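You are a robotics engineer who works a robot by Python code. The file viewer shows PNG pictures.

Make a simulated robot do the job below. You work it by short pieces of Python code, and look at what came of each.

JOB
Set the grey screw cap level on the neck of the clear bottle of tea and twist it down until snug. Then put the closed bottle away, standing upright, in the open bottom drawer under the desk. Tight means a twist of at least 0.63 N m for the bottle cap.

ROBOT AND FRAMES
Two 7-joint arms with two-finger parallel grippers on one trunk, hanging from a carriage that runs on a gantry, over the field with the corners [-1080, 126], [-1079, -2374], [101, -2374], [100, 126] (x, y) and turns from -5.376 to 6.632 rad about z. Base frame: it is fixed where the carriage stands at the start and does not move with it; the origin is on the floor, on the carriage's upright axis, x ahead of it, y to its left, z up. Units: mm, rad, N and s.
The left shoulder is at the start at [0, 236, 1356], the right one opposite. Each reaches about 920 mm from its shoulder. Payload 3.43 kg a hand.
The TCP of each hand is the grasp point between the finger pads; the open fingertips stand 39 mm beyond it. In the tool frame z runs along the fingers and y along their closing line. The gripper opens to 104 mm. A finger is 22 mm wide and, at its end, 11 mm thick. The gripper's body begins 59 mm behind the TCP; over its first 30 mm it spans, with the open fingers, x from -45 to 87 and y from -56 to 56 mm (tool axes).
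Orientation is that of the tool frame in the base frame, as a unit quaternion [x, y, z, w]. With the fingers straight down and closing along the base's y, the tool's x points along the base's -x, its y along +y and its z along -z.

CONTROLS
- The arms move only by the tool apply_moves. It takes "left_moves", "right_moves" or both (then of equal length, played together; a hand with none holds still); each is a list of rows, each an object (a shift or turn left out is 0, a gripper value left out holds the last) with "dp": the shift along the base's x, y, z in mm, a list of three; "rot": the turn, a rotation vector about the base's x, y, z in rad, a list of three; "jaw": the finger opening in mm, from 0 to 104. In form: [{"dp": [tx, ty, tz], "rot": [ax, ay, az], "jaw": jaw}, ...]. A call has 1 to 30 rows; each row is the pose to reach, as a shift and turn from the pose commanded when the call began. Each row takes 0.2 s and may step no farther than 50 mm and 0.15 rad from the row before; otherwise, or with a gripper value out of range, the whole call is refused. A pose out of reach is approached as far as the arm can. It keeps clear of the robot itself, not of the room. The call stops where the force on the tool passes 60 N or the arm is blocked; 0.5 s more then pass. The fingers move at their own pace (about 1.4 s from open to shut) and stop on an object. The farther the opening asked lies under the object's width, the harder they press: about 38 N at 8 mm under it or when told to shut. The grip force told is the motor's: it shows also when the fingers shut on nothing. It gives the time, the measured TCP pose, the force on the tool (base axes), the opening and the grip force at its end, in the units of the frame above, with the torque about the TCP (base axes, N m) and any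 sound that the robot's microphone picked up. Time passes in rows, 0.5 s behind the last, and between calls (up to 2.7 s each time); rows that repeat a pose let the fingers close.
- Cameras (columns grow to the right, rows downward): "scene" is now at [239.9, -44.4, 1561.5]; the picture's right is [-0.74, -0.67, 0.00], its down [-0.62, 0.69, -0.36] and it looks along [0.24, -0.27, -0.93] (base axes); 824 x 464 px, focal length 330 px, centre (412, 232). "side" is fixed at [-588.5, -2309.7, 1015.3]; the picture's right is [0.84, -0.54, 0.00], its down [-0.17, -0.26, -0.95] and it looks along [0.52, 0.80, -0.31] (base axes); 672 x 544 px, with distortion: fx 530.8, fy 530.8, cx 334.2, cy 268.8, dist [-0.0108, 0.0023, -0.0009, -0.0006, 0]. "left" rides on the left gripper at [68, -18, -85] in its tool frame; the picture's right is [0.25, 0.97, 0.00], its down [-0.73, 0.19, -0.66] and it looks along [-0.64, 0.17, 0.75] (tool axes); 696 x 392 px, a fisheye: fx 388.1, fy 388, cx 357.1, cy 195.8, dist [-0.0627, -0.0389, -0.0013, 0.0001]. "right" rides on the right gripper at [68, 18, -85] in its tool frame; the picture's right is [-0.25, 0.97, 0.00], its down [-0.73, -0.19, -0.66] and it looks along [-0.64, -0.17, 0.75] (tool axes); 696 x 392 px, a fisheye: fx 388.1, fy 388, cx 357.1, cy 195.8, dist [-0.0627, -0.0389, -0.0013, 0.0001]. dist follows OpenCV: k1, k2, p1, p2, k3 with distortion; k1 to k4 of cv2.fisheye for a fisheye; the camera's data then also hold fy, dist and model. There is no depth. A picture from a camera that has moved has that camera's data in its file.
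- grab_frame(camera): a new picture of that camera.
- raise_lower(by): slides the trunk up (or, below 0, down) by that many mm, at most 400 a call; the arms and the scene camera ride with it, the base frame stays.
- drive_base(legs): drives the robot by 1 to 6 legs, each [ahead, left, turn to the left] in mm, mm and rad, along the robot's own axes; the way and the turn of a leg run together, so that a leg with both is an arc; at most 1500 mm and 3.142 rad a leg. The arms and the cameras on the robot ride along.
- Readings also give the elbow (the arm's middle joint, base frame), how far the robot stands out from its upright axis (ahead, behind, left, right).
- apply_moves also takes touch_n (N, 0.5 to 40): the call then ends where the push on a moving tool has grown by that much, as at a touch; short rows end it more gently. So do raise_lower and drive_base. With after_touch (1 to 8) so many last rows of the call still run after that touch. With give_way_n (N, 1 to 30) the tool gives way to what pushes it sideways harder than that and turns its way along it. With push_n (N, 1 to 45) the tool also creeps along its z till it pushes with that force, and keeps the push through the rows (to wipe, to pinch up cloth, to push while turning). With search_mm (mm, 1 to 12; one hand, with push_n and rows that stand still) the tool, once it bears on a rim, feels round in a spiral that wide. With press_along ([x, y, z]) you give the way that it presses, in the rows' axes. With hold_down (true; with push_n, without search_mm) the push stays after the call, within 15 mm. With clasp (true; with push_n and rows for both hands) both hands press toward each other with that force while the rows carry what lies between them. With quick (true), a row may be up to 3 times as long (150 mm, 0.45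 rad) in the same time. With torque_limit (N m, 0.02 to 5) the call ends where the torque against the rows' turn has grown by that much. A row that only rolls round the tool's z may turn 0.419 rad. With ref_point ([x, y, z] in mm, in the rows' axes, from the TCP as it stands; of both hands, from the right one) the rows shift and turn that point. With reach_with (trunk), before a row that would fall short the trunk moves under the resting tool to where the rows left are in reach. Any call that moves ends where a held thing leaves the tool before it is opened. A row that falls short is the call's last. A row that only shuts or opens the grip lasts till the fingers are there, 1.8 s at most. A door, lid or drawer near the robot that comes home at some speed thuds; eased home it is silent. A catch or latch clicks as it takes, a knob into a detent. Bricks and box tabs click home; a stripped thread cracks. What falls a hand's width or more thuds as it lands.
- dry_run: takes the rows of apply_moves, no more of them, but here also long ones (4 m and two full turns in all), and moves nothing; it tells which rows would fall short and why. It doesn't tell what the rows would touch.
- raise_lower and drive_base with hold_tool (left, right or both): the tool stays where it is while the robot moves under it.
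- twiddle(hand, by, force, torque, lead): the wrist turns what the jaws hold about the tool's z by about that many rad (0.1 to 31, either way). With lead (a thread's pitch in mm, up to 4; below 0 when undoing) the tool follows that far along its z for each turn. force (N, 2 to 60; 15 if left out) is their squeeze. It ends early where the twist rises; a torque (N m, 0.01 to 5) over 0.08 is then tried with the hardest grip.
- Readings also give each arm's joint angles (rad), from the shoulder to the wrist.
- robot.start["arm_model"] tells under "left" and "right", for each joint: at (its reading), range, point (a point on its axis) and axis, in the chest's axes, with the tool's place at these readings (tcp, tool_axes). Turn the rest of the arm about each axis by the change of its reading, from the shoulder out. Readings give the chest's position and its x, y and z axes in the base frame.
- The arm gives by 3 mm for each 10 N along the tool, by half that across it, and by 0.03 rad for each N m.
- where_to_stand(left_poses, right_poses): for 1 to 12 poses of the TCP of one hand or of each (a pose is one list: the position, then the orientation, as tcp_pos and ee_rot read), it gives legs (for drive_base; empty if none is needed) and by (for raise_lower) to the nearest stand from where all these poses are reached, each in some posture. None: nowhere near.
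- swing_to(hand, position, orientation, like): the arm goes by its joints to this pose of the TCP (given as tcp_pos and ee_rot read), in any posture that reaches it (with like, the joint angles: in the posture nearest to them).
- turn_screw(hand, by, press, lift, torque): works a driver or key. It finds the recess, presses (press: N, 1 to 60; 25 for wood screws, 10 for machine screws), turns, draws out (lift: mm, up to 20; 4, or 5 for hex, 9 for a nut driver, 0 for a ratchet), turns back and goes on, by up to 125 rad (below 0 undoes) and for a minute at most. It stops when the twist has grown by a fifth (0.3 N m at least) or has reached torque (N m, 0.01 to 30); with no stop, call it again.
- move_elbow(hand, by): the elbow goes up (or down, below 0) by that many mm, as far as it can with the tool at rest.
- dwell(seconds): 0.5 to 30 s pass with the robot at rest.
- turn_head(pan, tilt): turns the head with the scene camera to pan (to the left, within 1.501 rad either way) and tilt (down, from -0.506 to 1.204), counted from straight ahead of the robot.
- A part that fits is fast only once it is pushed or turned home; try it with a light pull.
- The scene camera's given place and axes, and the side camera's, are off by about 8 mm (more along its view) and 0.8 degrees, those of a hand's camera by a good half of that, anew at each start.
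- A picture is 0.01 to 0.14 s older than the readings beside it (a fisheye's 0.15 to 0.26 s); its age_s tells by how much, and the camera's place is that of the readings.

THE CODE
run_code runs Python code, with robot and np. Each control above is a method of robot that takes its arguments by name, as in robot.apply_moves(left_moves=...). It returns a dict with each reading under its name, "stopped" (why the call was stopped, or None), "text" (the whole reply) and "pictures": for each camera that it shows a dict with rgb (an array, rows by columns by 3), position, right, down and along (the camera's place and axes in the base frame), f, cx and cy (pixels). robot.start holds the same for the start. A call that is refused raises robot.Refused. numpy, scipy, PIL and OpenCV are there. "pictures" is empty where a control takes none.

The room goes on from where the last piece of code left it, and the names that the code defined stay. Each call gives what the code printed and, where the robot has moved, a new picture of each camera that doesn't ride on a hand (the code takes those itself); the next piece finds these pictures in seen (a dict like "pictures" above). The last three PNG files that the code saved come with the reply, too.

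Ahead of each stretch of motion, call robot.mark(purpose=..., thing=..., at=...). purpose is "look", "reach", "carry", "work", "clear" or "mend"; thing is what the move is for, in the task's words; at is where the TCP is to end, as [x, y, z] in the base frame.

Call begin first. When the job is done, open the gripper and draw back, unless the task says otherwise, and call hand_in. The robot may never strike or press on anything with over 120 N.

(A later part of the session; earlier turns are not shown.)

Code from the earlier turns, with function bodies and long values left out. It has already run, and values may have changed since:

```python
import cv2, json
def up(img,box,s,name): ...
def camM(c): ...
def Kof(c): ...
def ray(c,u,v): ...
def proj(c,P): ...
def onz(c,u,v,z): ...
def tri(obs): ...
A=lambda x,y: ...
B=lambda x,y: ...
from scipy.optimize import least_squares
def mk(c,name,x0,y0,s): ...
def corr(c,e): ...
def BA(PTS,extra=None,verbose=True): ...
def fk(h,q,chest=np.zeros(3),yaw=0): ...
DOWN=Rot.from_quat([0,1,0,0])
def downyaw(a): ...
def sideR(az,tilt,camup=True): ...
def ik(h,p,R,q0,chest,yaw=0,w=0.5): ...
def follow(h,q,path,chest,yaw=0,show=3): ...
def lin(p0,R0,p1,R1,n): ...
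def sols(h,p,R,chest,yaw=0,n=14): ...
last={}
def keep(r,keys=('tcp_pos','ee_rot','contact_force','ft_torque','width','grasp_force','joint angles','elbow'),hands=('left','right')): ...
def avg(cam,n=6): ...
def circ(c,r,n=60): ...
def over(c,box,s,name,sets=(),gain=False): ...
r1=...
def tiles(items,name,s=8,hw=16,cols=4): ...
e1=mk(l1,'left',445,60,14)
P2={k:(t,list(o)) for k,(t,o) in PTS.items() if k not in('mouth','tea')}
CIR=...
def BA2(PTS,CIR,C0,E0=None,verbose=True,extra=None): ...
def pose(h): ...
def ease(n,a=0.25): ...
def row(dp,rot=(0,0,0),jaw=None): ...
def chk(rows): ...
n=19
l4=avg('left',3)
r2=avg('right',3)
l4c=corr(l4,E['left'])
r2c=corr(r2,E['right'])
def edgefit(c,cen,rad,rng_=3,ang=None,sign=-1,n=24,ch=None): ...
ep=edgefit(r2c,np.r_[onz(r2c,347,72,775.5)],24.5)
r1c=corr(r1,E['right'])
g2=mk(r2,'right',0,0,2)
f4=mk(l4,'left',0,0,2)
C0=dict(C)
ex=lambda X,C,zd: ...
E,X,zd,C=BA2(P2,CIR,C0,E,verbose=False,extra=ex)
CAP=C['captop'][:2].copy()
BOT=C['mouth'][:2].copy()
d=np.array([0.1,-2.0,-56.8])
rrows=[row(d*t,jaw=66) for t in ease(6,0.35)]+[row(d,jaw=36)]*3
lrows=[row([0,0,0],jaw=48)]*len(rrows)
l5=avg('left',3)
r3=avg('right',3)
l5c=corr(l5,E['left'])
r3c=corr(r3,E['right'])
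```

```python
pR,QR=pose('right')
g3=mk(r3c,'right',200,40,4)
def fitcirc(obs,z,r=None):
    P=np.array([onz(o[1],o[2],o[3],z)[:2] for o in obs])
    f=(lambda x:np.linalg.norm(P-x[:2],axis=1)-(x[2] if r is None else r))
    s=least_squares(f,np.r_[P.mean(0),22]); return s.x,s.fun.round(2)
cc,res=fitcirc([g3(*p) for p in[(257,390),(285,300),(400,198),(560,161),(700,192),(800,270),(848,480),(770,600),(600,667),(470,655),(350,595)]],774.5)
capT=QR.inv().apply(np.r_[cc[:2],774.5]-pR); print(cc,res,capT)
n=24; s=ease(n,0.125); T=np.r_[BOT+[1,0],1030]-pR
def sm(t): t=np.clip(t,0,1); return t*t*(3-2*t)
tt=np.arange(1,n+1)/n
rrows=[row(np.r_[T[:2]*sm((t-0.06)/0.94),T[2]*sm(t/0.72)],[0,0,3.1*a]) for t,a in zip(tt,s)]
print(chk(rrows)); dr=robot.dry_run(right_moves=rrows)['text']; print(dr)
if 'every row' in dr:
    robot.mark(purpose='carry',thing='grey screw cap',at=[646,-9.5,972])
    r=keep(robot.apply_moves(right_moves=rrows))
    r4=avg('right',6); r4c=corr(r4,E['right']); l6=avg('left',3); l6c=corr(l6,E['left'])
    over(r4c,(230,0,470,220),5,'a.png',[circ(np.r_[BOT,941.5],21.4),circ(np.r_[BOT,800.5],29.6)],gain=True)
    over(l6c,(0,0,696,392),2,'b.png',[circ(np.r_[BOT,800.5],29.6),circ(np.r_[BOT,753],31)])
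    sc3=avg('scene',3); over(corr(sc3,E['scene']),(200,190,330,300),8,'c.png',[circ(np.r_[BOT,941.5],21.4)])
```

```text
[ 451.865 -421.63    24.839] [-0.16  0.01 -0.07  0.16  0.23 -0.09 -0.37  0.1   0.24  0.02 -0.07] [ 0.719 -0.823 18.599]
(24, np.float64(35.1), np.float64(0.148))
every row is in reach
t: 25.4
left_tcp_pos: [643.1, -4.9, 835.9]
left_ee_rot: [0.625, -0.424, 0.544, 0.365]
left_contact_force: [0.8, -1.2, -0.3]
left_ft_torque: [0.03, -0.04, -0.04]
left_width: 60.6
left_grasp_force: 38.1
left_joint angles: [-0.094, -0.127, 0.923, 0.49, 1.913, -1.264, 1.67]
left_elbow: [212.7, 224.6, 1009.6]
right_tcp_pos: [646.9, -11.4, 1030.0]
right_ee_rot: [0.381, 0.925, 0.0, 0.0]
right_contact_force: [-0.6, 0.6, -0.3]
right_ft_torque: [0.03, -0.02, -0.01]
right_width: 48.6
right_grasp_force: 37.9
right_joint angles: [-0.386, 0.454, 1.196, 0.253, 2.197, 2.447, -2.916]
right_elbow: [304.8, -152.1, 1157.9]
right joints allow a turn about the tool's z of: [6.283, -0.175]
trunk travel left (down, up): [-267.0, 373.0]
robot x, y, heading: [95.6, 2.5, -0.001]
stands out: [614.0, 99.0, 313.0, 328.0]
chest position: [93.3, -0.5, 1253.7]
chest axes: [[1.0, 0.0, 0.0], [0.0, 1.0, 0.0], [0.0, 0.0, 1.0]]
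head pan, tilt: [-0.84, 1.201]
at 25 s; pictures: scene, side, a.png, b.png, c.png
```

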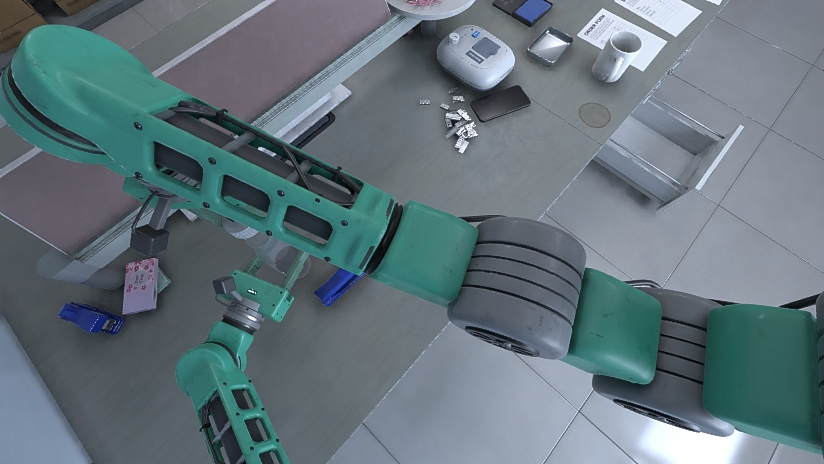

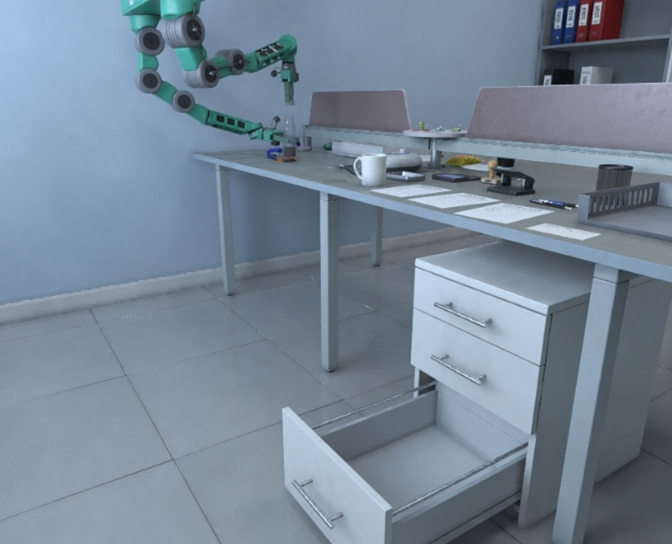

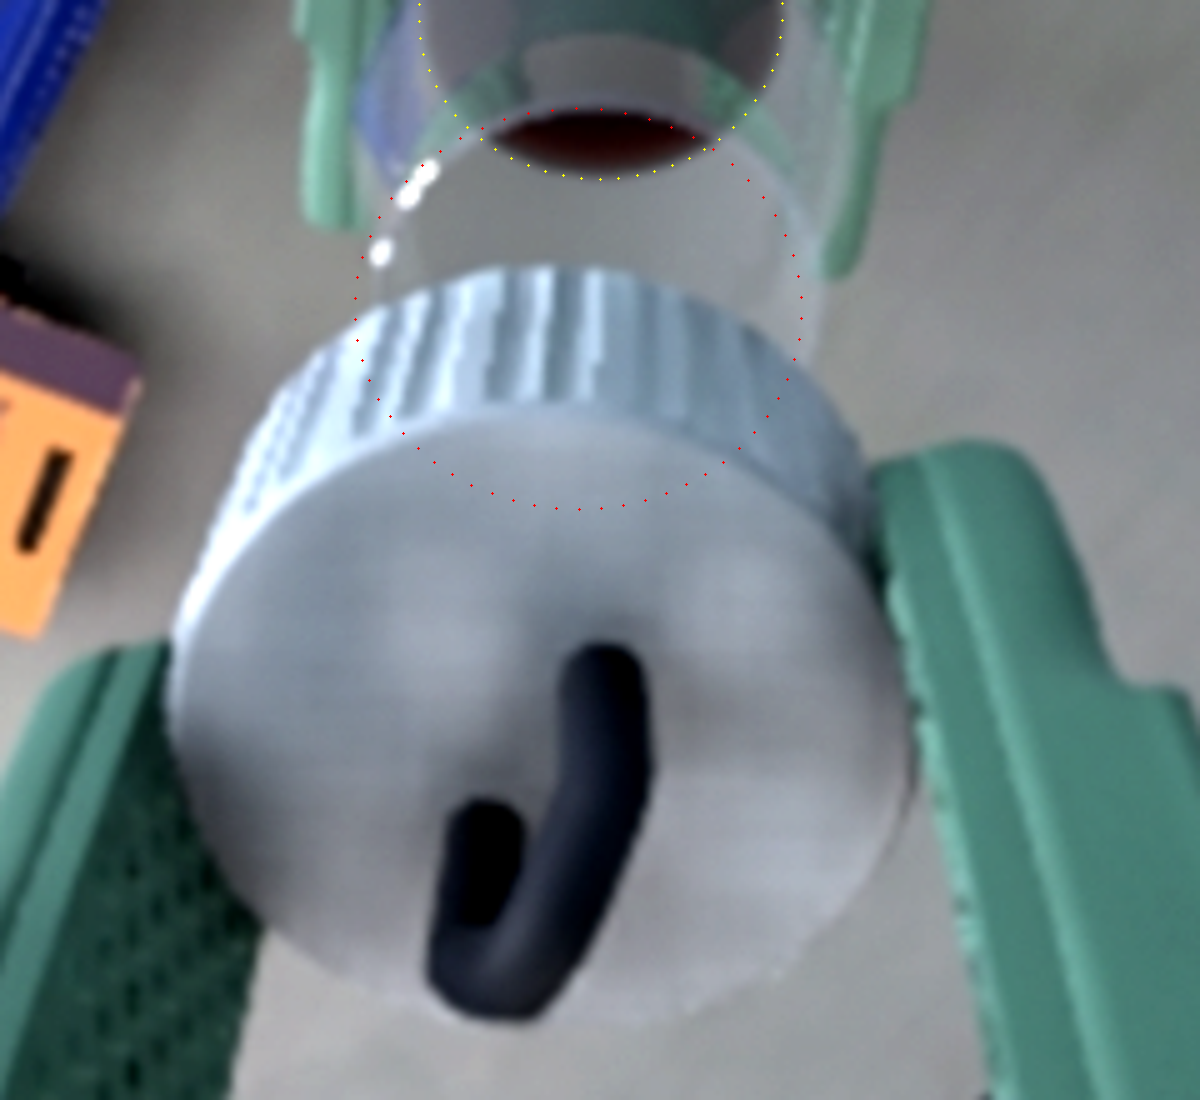

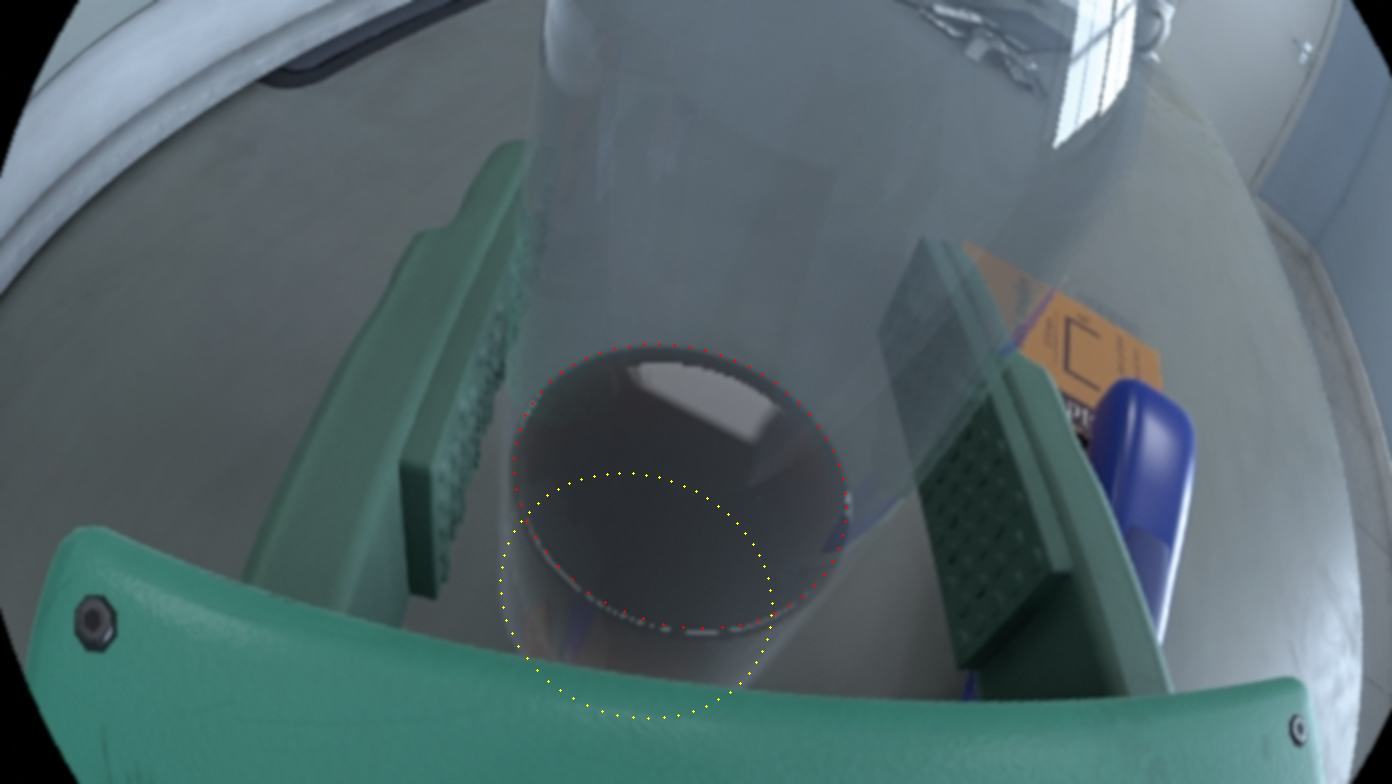

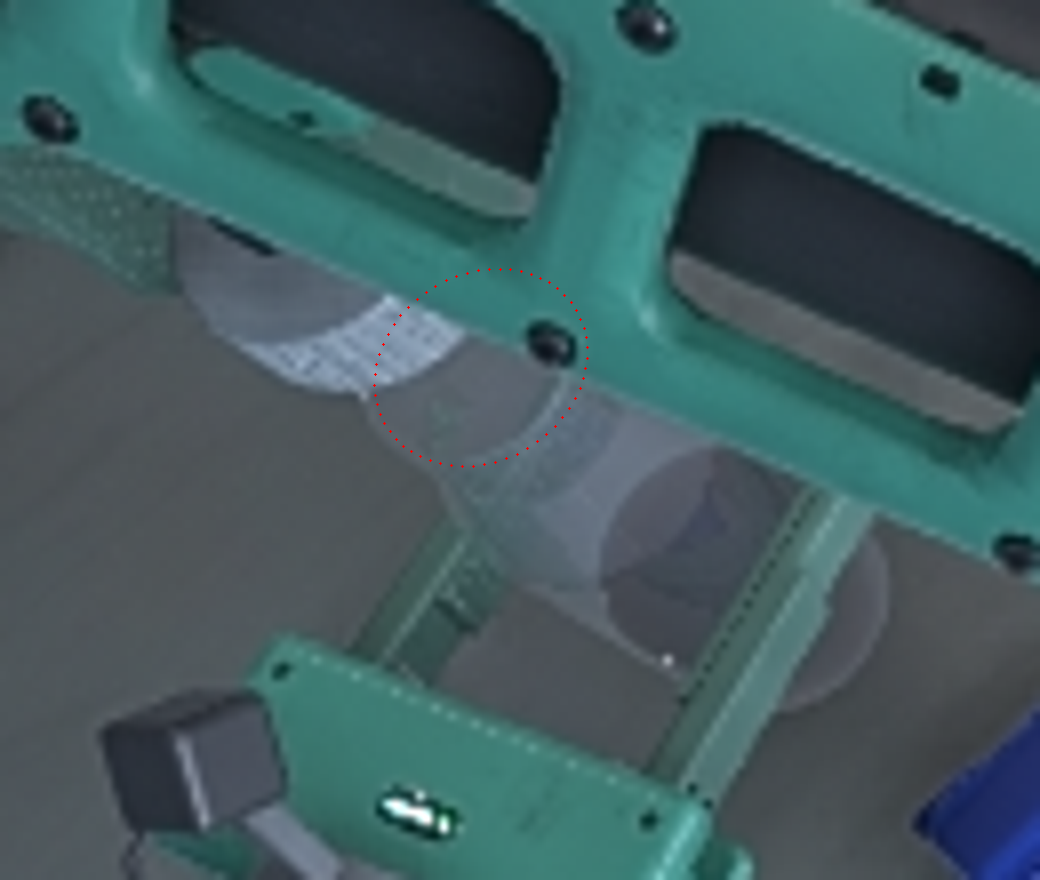

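```python
g4=mk(r4c,'right',230,0,5)
mc,res=fitcirc([g4(*p) for p in[(380,252),(408,195),(428,172),(480,131),(600,102),(720,133),(790,205),(818,300)]],941.5); print(mc,res)
pR,QR=pose('right')
cc,res=fitcirc([g4(*p) for p in[(168,700),(215,560),(350,447),(550,402),(730,442),(850,540),(910,790),(810,950),(600,1030),(290,945)]],pR[2]-18.6); print(cc,res,QR.inv().apply(np.r_[cc[:2],pR[2]-18.6]-pR))
print(mc[:2]-cc[:2],mc[:2]-pR[:2], QR.as_matrix()[:,2])
sd4=avg('side',4); over(corr(sd4,E['side']),(260,80,320,170),10,'a.png')
```

```text
[646.805  -7.815  21.213] [ 0.09  0.   -0.09 -0.02 -0.07  0.19 -0.07 -0.03]
[646.781 -12.529  24.908] [-0.06 -0.01 -0.09  0.1   0.28 -0.12 -0.36  0.22  0.1  -0.05] [-0.711 -0.885 18.6  ]
[0.024 4.714] [-0.095  3.585] [ 0.  0. -1.]
at 25 s; pictures: a.png
```

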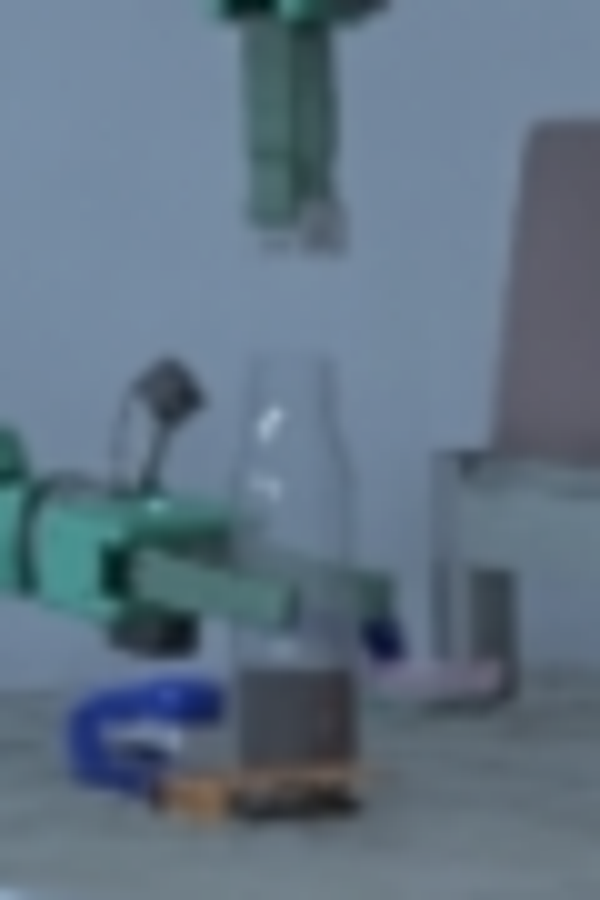

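```python
zs=np.r_[np.arange(5,46,5),np.arange(48,70,3)]
rrows=[row([0,4.4*sm(z/25),-z]) for z in zs]
r=keep(robot.apply_moves(right_moves=rrows,touch_n=3.5))
r5=avg('right',4); r5c=corr(r5,E['right'])
over(r5c,(200,0,500,220),4,'a.png',gain=True)
sd5=avg('side',4); over(sd5,(260,80,320,170),10,'b.png')
sc4=avg('scene',3); over(sc4,(200,190,330,300),8,'c.png')
```

```text
t: 28.2
left_tcp_pos: [643.1, -4.8, 835.9]
left_ee_rot: [0.624, -0.424, 0.544, 0.366]
left_contact_force: [-0.4, 0.4, -0.3]
left_ft_torque: [-0.02, -0.06, 0.02]
left_width: 60.6
left_grasp_force: 37.7
left_joint angles: [-0.094, -0.127, 0.923, 0.49, 1.913, -1.264, 1.67]
left_elbow: [215.3, 227.2, 1008.0]
right_tcp_pos: [646.8, -5.5, 985.3]
right_ee_rot: [0.383, 0.924, 0.0, 0.0]
right_contact_force: [-1.2, -0.8, 0.4]
right_ft_torque: [-0.01, 0.0, -0.04]
right_width: 48.6
right_grasp_force: 37.9
right_joint angles: [-0.394, 0.4, 1.119, 0.33, 2.272, 2.342, -2.833]
right_elbow: [299.6, -150.2, 1132.3]
right joints allow a turn about the tool's z of: [6.109, -0.175]
trunk travel left (down, up): [-267.0, 373.0]
robot x, y, heading: [95.7, 2.5, -0.001]
stands out: [612.0, 99.0, 313.0, 329.0]
chest position: [93.3, -0.5, 1253.7]
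chest axes: [[1.0, 0.0, 0.0], [0.0, 1.0, 0.0], [0.0, 0.0, 1.0]]
head pan, tilt: [-0.84, 1.201]
stopped in row 11 (right hand): the force on the tool changed by as much as was asked; the commanded pose now lies on the row's line, as far along as the tool got
at 28 s; pictures: scene, side, a.png, b.png, c.png
```

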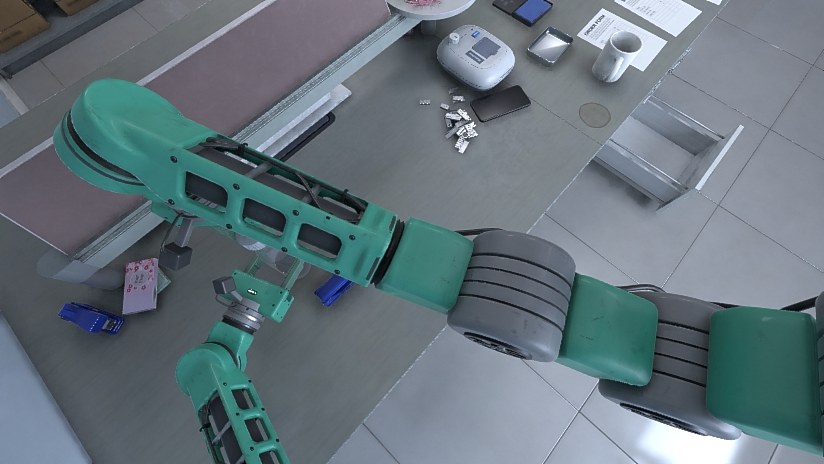

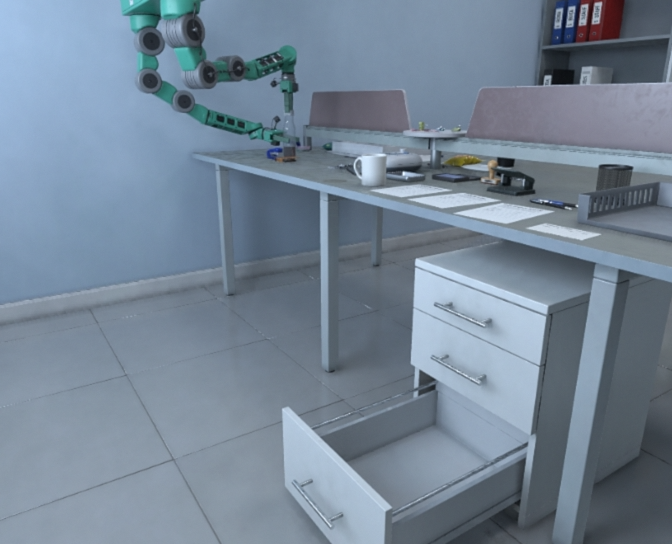

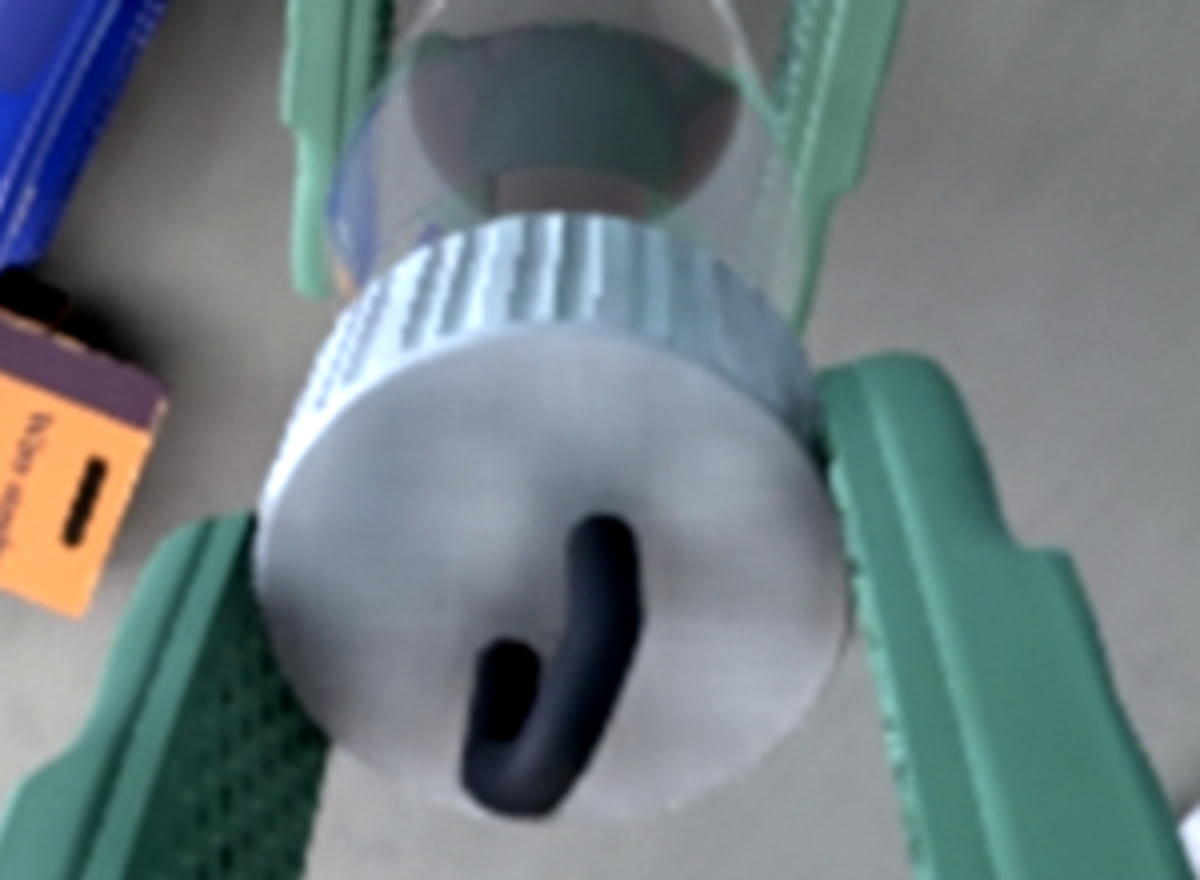

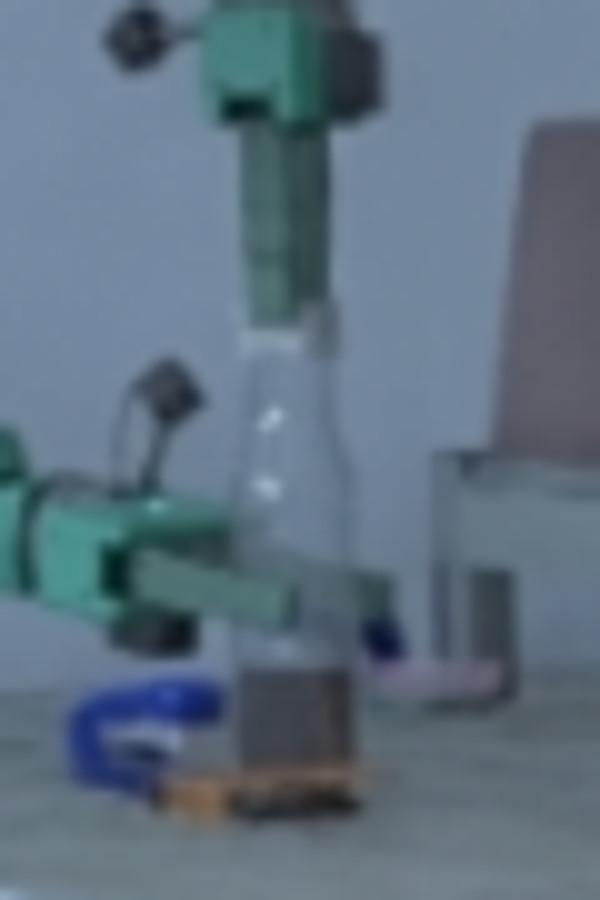

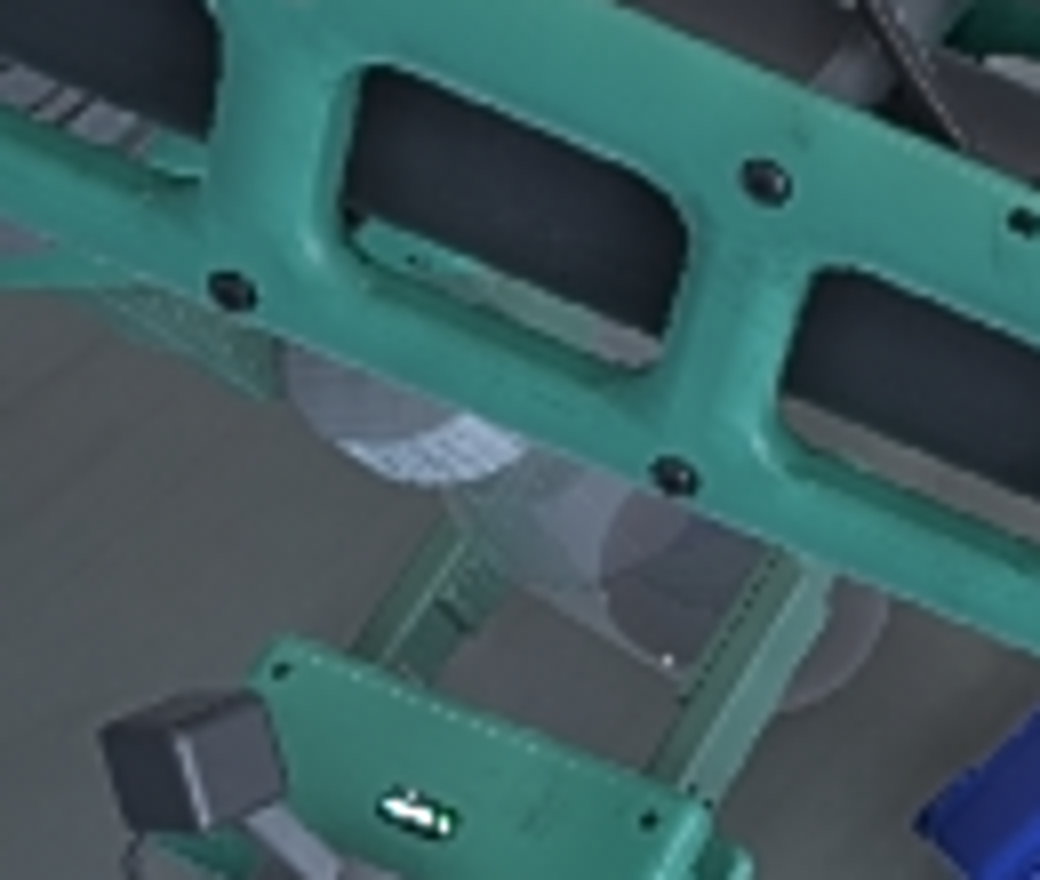

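```python
def ortho(c,cen,z,hw=50,s=10):
    a=np.arange(-hw,hw,1/s); Xg,Yg=np.meshgrid(cen[0]+a,cen[1]-a)
    uv=proj(c,np.c_[Xg.ravel(),Yg.ravel(),np.full(Xg.size,z)]).reshape(len(a),len(a),2).astype(np.float32)
    im=cv2.remap(c['rgb'],uv[...,0],uv[...,1],cv2.INTER_CUBIC); return im
# shift between r4 and r5, by the staple box
for cen,z in(((585,-135),765.5),):
    A_=ortho(r4c,cen,z,25,8).astype(np.float32); B_=ortho(r5c,cen,z,25,8).astype(np.float32)
    m=cv2.matchTemplate(A_,B_[40:-40,40:-40],cv2.TM_CCOEFF_NORMED); _,mx,_,loc=cv2.minMaxLoc(m); print('box r4-r5',(loc[0]-40)/8,-(loc[1]-40)/8,mx)
g5=mk(r5c,'right',200,0,4); pR,QR=pose('right')
print(r4c['position'],r5c['position'])
cc5,res=fitcirc([g5(x,y+160) for x,y in[(257,390),(285,300),(400,198),(560,161),(700,192),(800,270),(848,480),(770,600),(600,667),(470,655),(350,595)]],r5c['position'][2]-(r4c['position'][2]-1011.4)); print(cc5)
for z in(941.5,943.5): print(fitcirc([g4(*p) for p in[(380,252),(408,195),(428,172),(480,131),(600,102),(720,133),(790,205),(818,300)]],z)[0])
print('cap bottom',fitcirc([g5(*p) for p in[(345,320),(400,262),(470,226),(560,212),(660,228),(730,268),(790,335)]],943.5,24.8))
print('tea r5',fitcirc([g5(*p) for p in[(408,90),(420,150),(460,208),(670,207),(715,160),(738,100)]],800.5))
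print('tea r4',fitcirc([g4(*p) for p in[(418,20),(430,80),(500,152),(600,181),(700,152),(765,90),(784,20)]],800.5))
```

```text
box r4-r5 5.0 0.125 0.9659316539764404
[ 615.684   52.119 1115.755] [ 613.692   56.31  1069.461]
[644.665  -8.139  24.936]
[646.805  -7.815  21.213]
[646.448  -7.127  20.97 ]
cap bottom (array([644.01 ,  -7.311,  22.   ]), array([-0.46, -0.03,  0.18,  0.2 ,  0.25, -0.09, -0.42]))
tea r5 (array([642.29 , -11.958,  29.109]), array([-0.34, -0.22,  0.8 , -0.54, -0.28,  0.59]))
tea r4 (array([645.733,  -9.361,  29.886]), array([-0.14,  0.24, -0.2 ,  0.2 , -0.23,  0.14, -0.02]))
at 28 s; pictures: none, as the robot has not moved
```

```python
robot.mark(purpose='work',thing='grey screw cap',at=[646,-8,970])
r=keep(robot.apply_moves(right_moves=[row([0,0,0])]*2,push_n=8,search_mm=4))
r6=avg('right',4); r6c=corr(r6,E['right'])
over(r6c,(200,0,500,220),4,'a.png',gain=True)
sd6=avg('side',4); over(sd6,(260,80,320,170),10,'b.png')
sc5=avg('scene',3); over(sc5,(200,190,330,300),8,'c.png')
```

```text
t: 41.5
left_tcp_pos: [643.5, -4.8, 836.1]
left_ee_rot: [0.626, -0.422, 0.543, 0.367]
left_contact_force: [0.2, 1.0, 0.5]
left_mean force: [0.35, -0.2, -0.01]
left_ft_torque: [0.0, -0.02, -0.02]
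left_width: 60.6
left_grasp_force: 38.2
left_joint angles: [-0.094, -0.126, 0.923, 0.489, 1.913, -1.265, 1.677]
left_elbow: [214.9, 225.5, 1008.8]
right_tcp_pos: [647.8, -7.2, 966.7]
right_ee_rot: [0.378, 0.926, -0.001, -0.013]
right_contact_force: [0.4, -0.3, 0.7]
right_mean force: [-1.51, -0.53, 7.08]
right_ft_torque: [0.0, 0.05, 0.02]
right_width: 48.6
right_grasp_force: 38.0
right_joint angles: [-0.384, 0.407, 1.073, 0.332, 2.306, 2.316, -2.831]
right_elbow: [307.6, -149.8, 1130.2]
right joints allow a turn about the tool's z of: [6.283, -0.175]
the right tool went since the first touch: [1.1, -2.2, -18.8]
trunk travel left (down, up): [-267.0, 373.0]
robot x, y, heading: [95.7, 2.5, -0.001]
stands out: [618.0, 98.0, 313.0, 328.0]
chest position: [93.3, -0.5, 1253.6]
chest axes: [[1.0, 0.0, 0.0], [0.0, 1.0, 0.0], [0.0, 0.0, 1.0]]
head pan, tilt: [-0.84, 1.201]
stopped in row 2 (right hand): it sank and bears again, or is held from two sides; the commanded pose is now the measured one
at 42 s; pictures: scene, side, a.png, b.png, c.png
```

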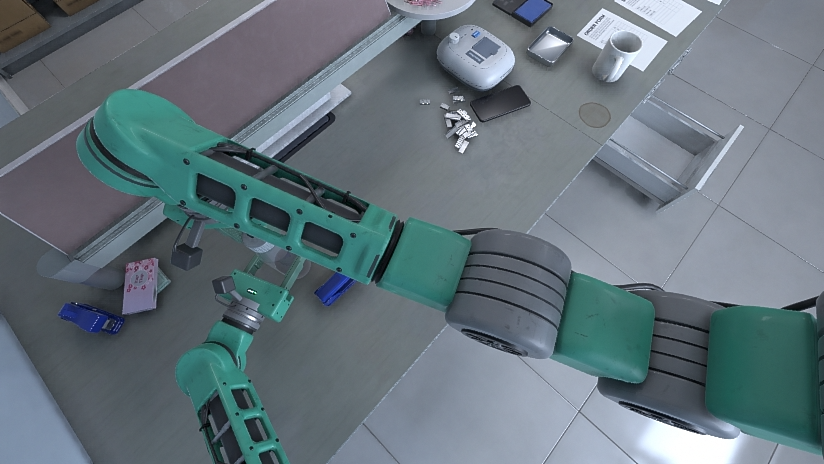

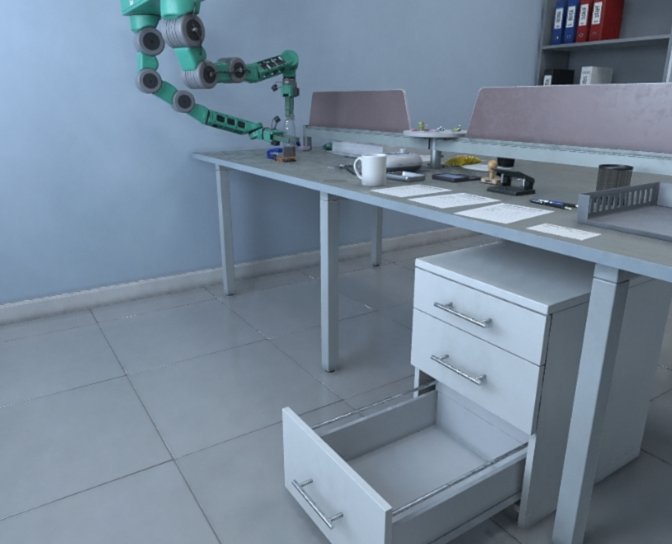

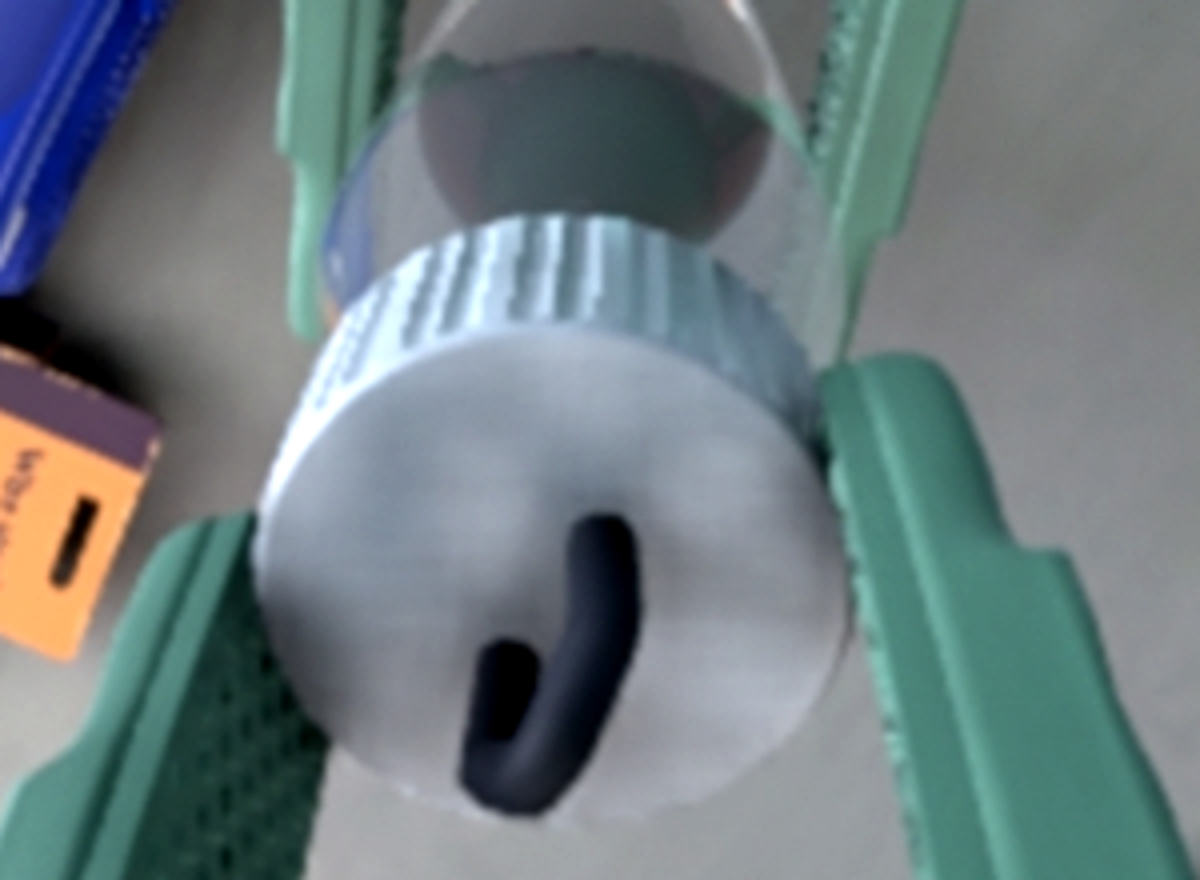

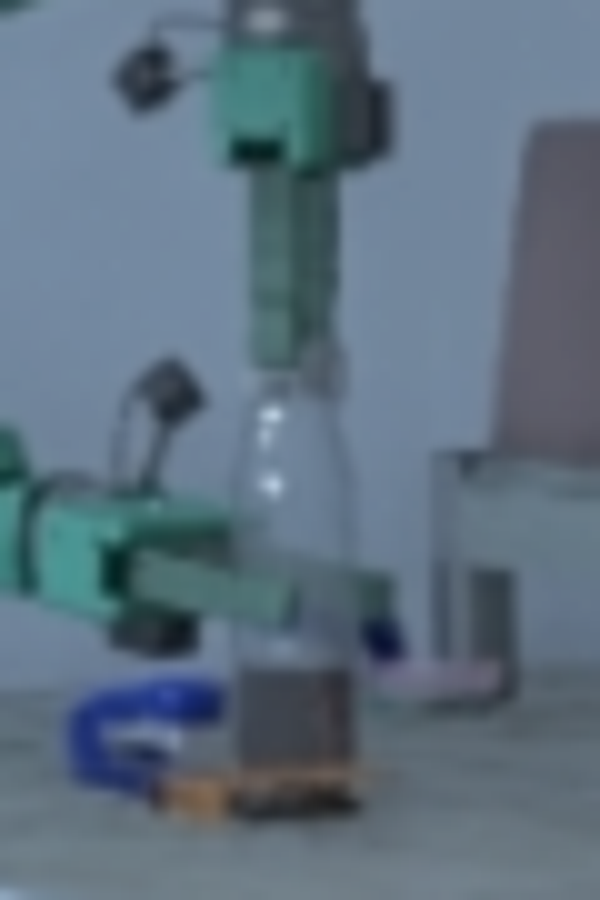

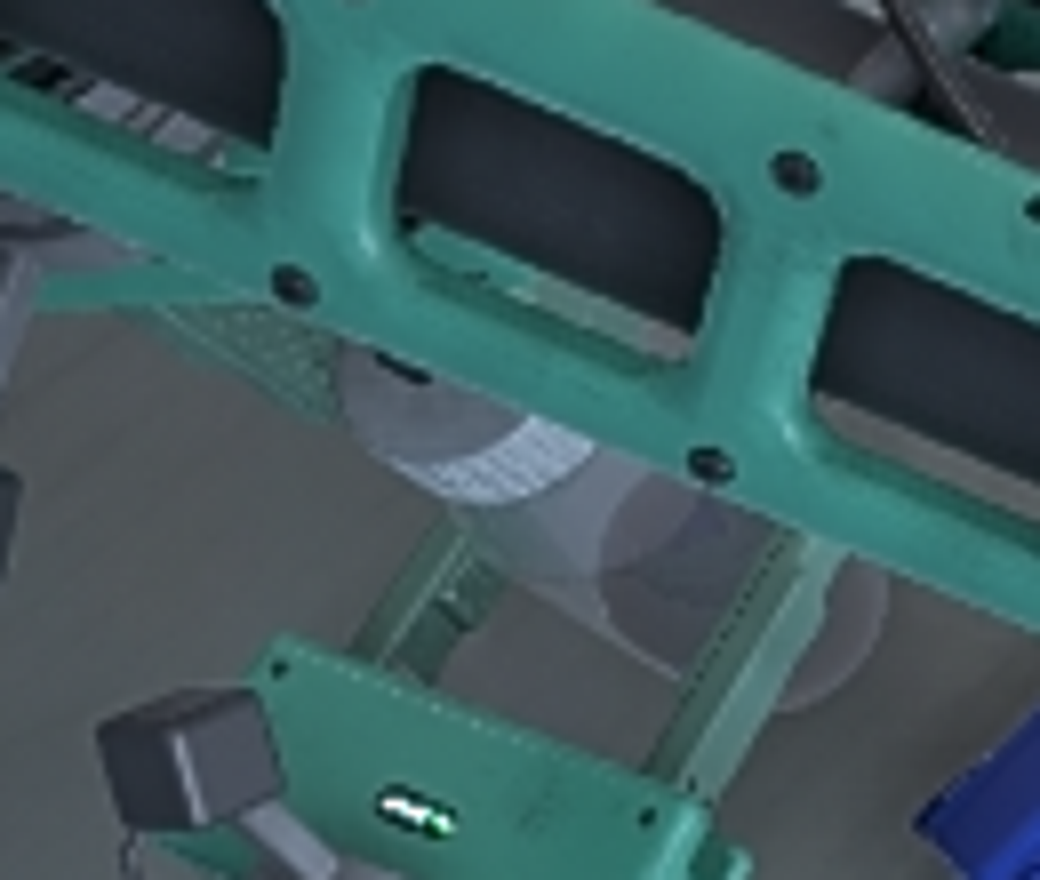

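```python
pR,QR=pose('right'); zt=QR.as_matrix()[:,2]
zgoal=np.array([-0.004,-0.005,-1.]); zgoal/=np.linalg.norm(zgoal)
fix=np.cross(zt,zgoal); print(fix)
r=robot.apply_moves(right_moves=[row([0,0,0],fix)],ref_point=(30*zt).tolist()); last.update({k:v for k,v in r.items() if k!='pictures'})
print(r['right_tcp_pos'],r['right_ee_rot'],r['right_contact_force'],r['right_ft_torque'],r['stopped'])
if r['stopped'] is None and np.linalg.norm(r['right_contact_force'])<8:
    ang=np.cumsum([0.1]+[0.2]*27)
    r=keep(robot.apply_moves(right_moves=[row([0,0,0],zgoal*a) for a in ang],push_n=5,torque_limit=0.3))
r7=avg('right',3); over(r7,(0,0,696,392),2,'a.png')
sd7=avg('side',4); over(sd7,(260,80,320,170),10,'b.png')
```

```text
[-0.013 -0.021  0.   ]
[646.4, -7.0, 967.4] [0.378, 0.926, -0.005, -0.005] [-0.7, 0.6, 2.2] [0.21, 0.27, -0.02] None
t: 48.0
left_tcp_pos: [644.4, -6.0, 835.6]
left_ee_rot: [0.627, -0.42, 0.547, 0.362]
left_contact_force: [-0.9, -1.0, -0.5]
left_ft_torque: [0.04, 0.02, 0.61]
left_width: 60.6
left_grasp_force: 37.8
left_joint angles: [-0.098, -0.134, 0.925, 0.496, 1.913, -1.248, 1.663]
left_elbow: [215.2, 223.6, 1004.2]
right_tcp_pos: [645.8, -7.3, 962.6]
right_ee_rot: [-0.523, 0.852, -0.002, -0.007]
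right_contact_force: [0.4, 0.7, -0.2]
right_ft_torque: [-0.03, 0.12, -0.63]
right_width: 48.6
right_grasp_force: 37.8
right_joint angles: [-0.396, 0.576, 0.391, 1.031, 1.99, 2.693, 1.288]
right_elbow: [315.9, -141.0, 1056.4]
right joints allow a turn about the tool's z of: [1.745, -4.538]
trunk travel left (down, up): [-267.0, 373.0]
robot x, y, heading: [95.6, 2.5, -0.001]
stands out: [618.0, 100.0, 313.0, 329.0]
chest position: [93.1, -0.5, 1253.7]
chest axes: [[1.0, 0.0, -0.0001], [0.0, 1.0, 0.0], [0.0001, 0.0, 1.0]]
head pan, tilt: [-0.84, 1.201]
stopped in row 24 (right hand): the torque grew by the amount asked; the commanded pose is now the measured one
at 48 s; pictures: scene, side, a.png, b.png
```

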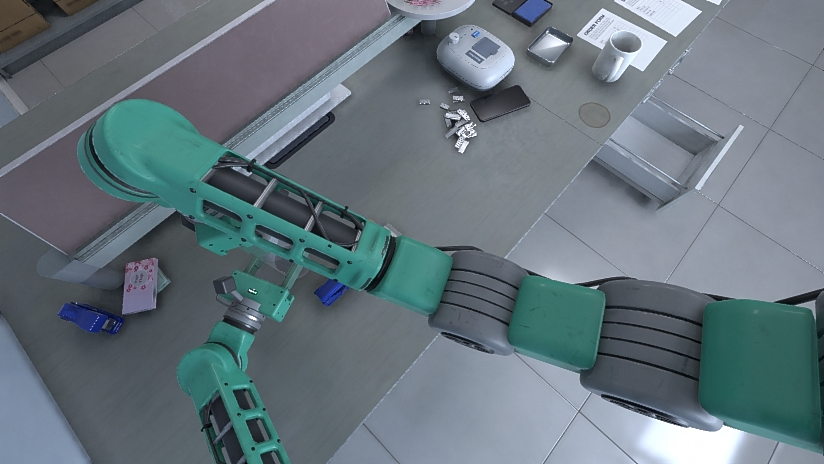

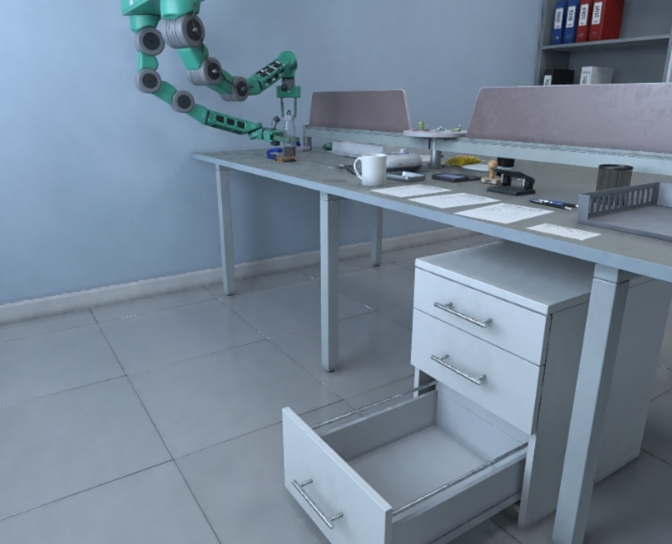

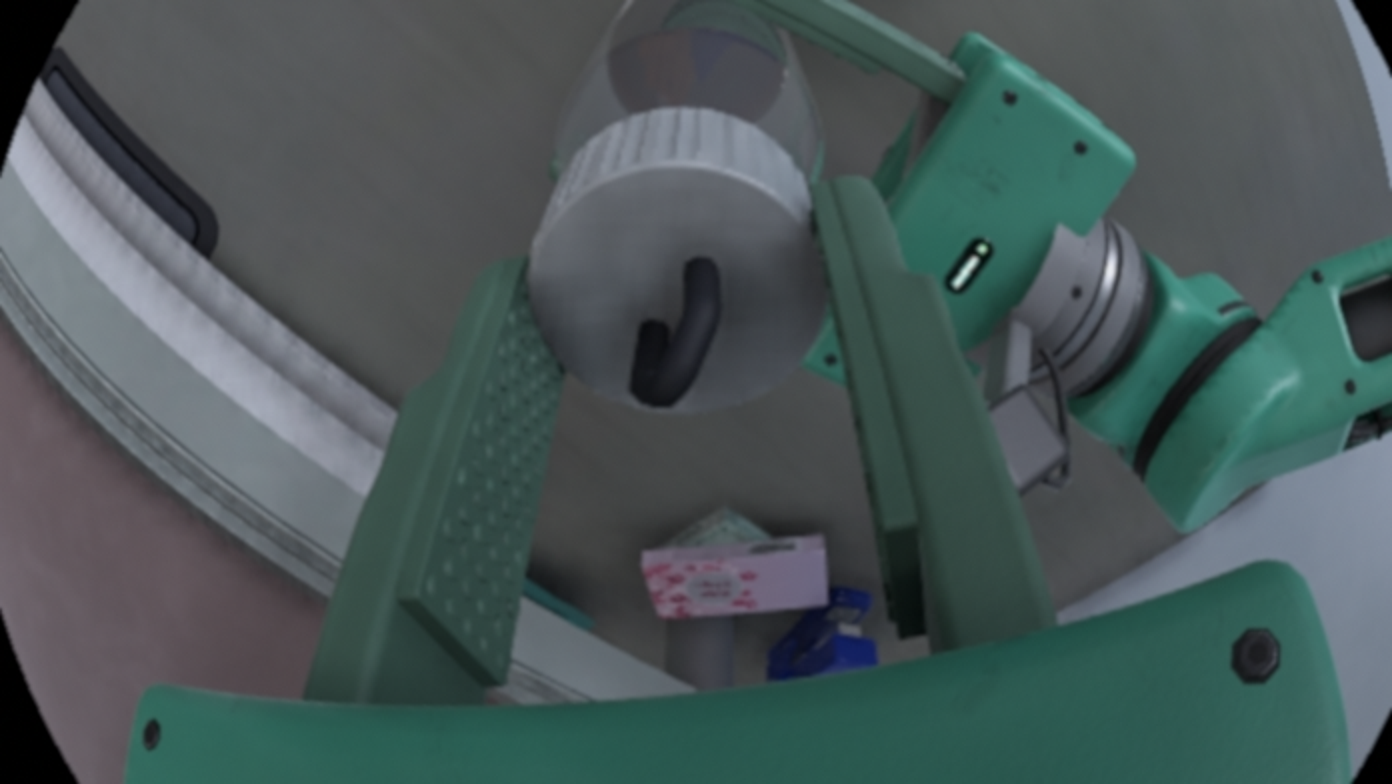

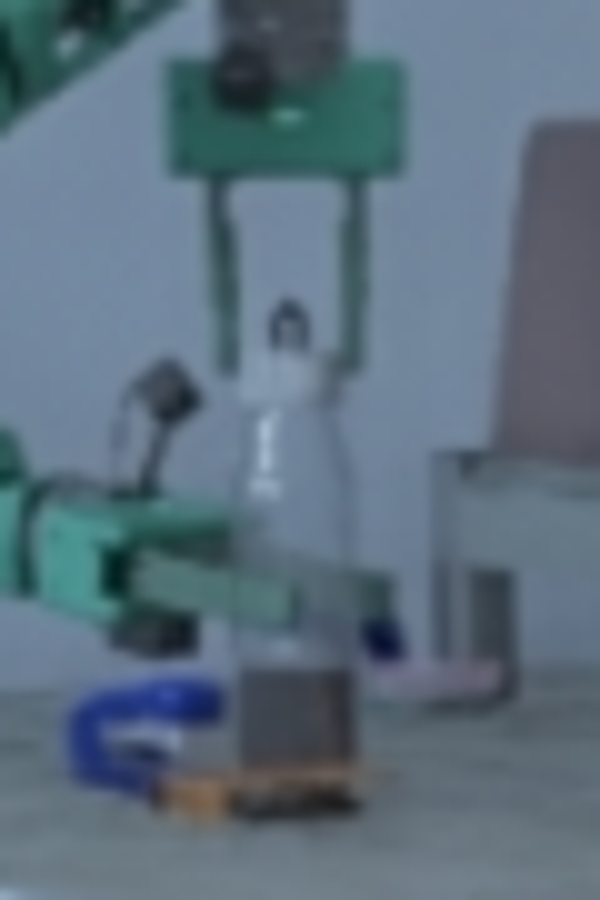

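```python
pR,QR=pose('right'); zt=QR.as_matrix()[:,2]; yaw0=(QR*DOWN.inv()).as_rotvec()[2]
r=keep(robot.apply_moves(right_moves=[row([0,0,0],zt*a) for a in np.arange(1,17)*0.02],torque_limit=0.2))
print('turned',yaw0-(pose('right')[1]*DOWN.inv()).as_rotvec()[2])
r8=avg('right',3); over(r8,(0,0,696,392),2,'a.png')
```

```text
t: 49.4
left_tcp_pos: [645.2, -4.8, 835.8]
left_ee_rot: [0.624, -0.426, 0.541, 0.369]
left_contact_force: [1.0, 0.4, 0.0]
left_ft_torque: [0.02, 0.04, 0.05]
left_width: 60.6
left_grasp_force: 38.1
left_joint angles: [-0.093, -0.113, 0.916, 0.482, 1.916, -1.278, 1.676]
left_elbow: [218.1, 223.6, 1007.9]
right_tcp_pos: [647.3, -7.2, 963.7]
right_ee_rot: [-0.513, 0.858, -0.002, -0.01]
right_contact_force: [-0.4, -0.4, -0.1]
right_ft_torque: [-0.03, 0.07, -0.02]
right_width: 48.6
right_grasp_force: 38.7
right_joint angles: [-0.396, 0.585, 0.384, 1.025, 1.986, 2.698, 1.306]
right_elbow: [322.5, -145.9, 1056.8]
right joints allow a turn about the tool's z of: [1.745, -4.712]
trunk travel left (down, up): [-267.0, 373.0]
robot x, y, heading: [95.6, 2.5, -0.001]
stands out: [620.0, 97.0, 313.0, 329.0]
chest position: [93.2, -0.5, 1253.7]
chest axes: [[1.0, 0.0, -0.0001], [0.0, 1.0, 0.0], [0.0001, 0.0, 1.0]]
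head pan, tilt: [-0.84, 1.201]
stopped in row 5 (right hand): the torque grew by the amount asked; the commanded pose is now the measured one
turned 0.023349533670898648
at 49 s; pictures: scene, side, a.png
```

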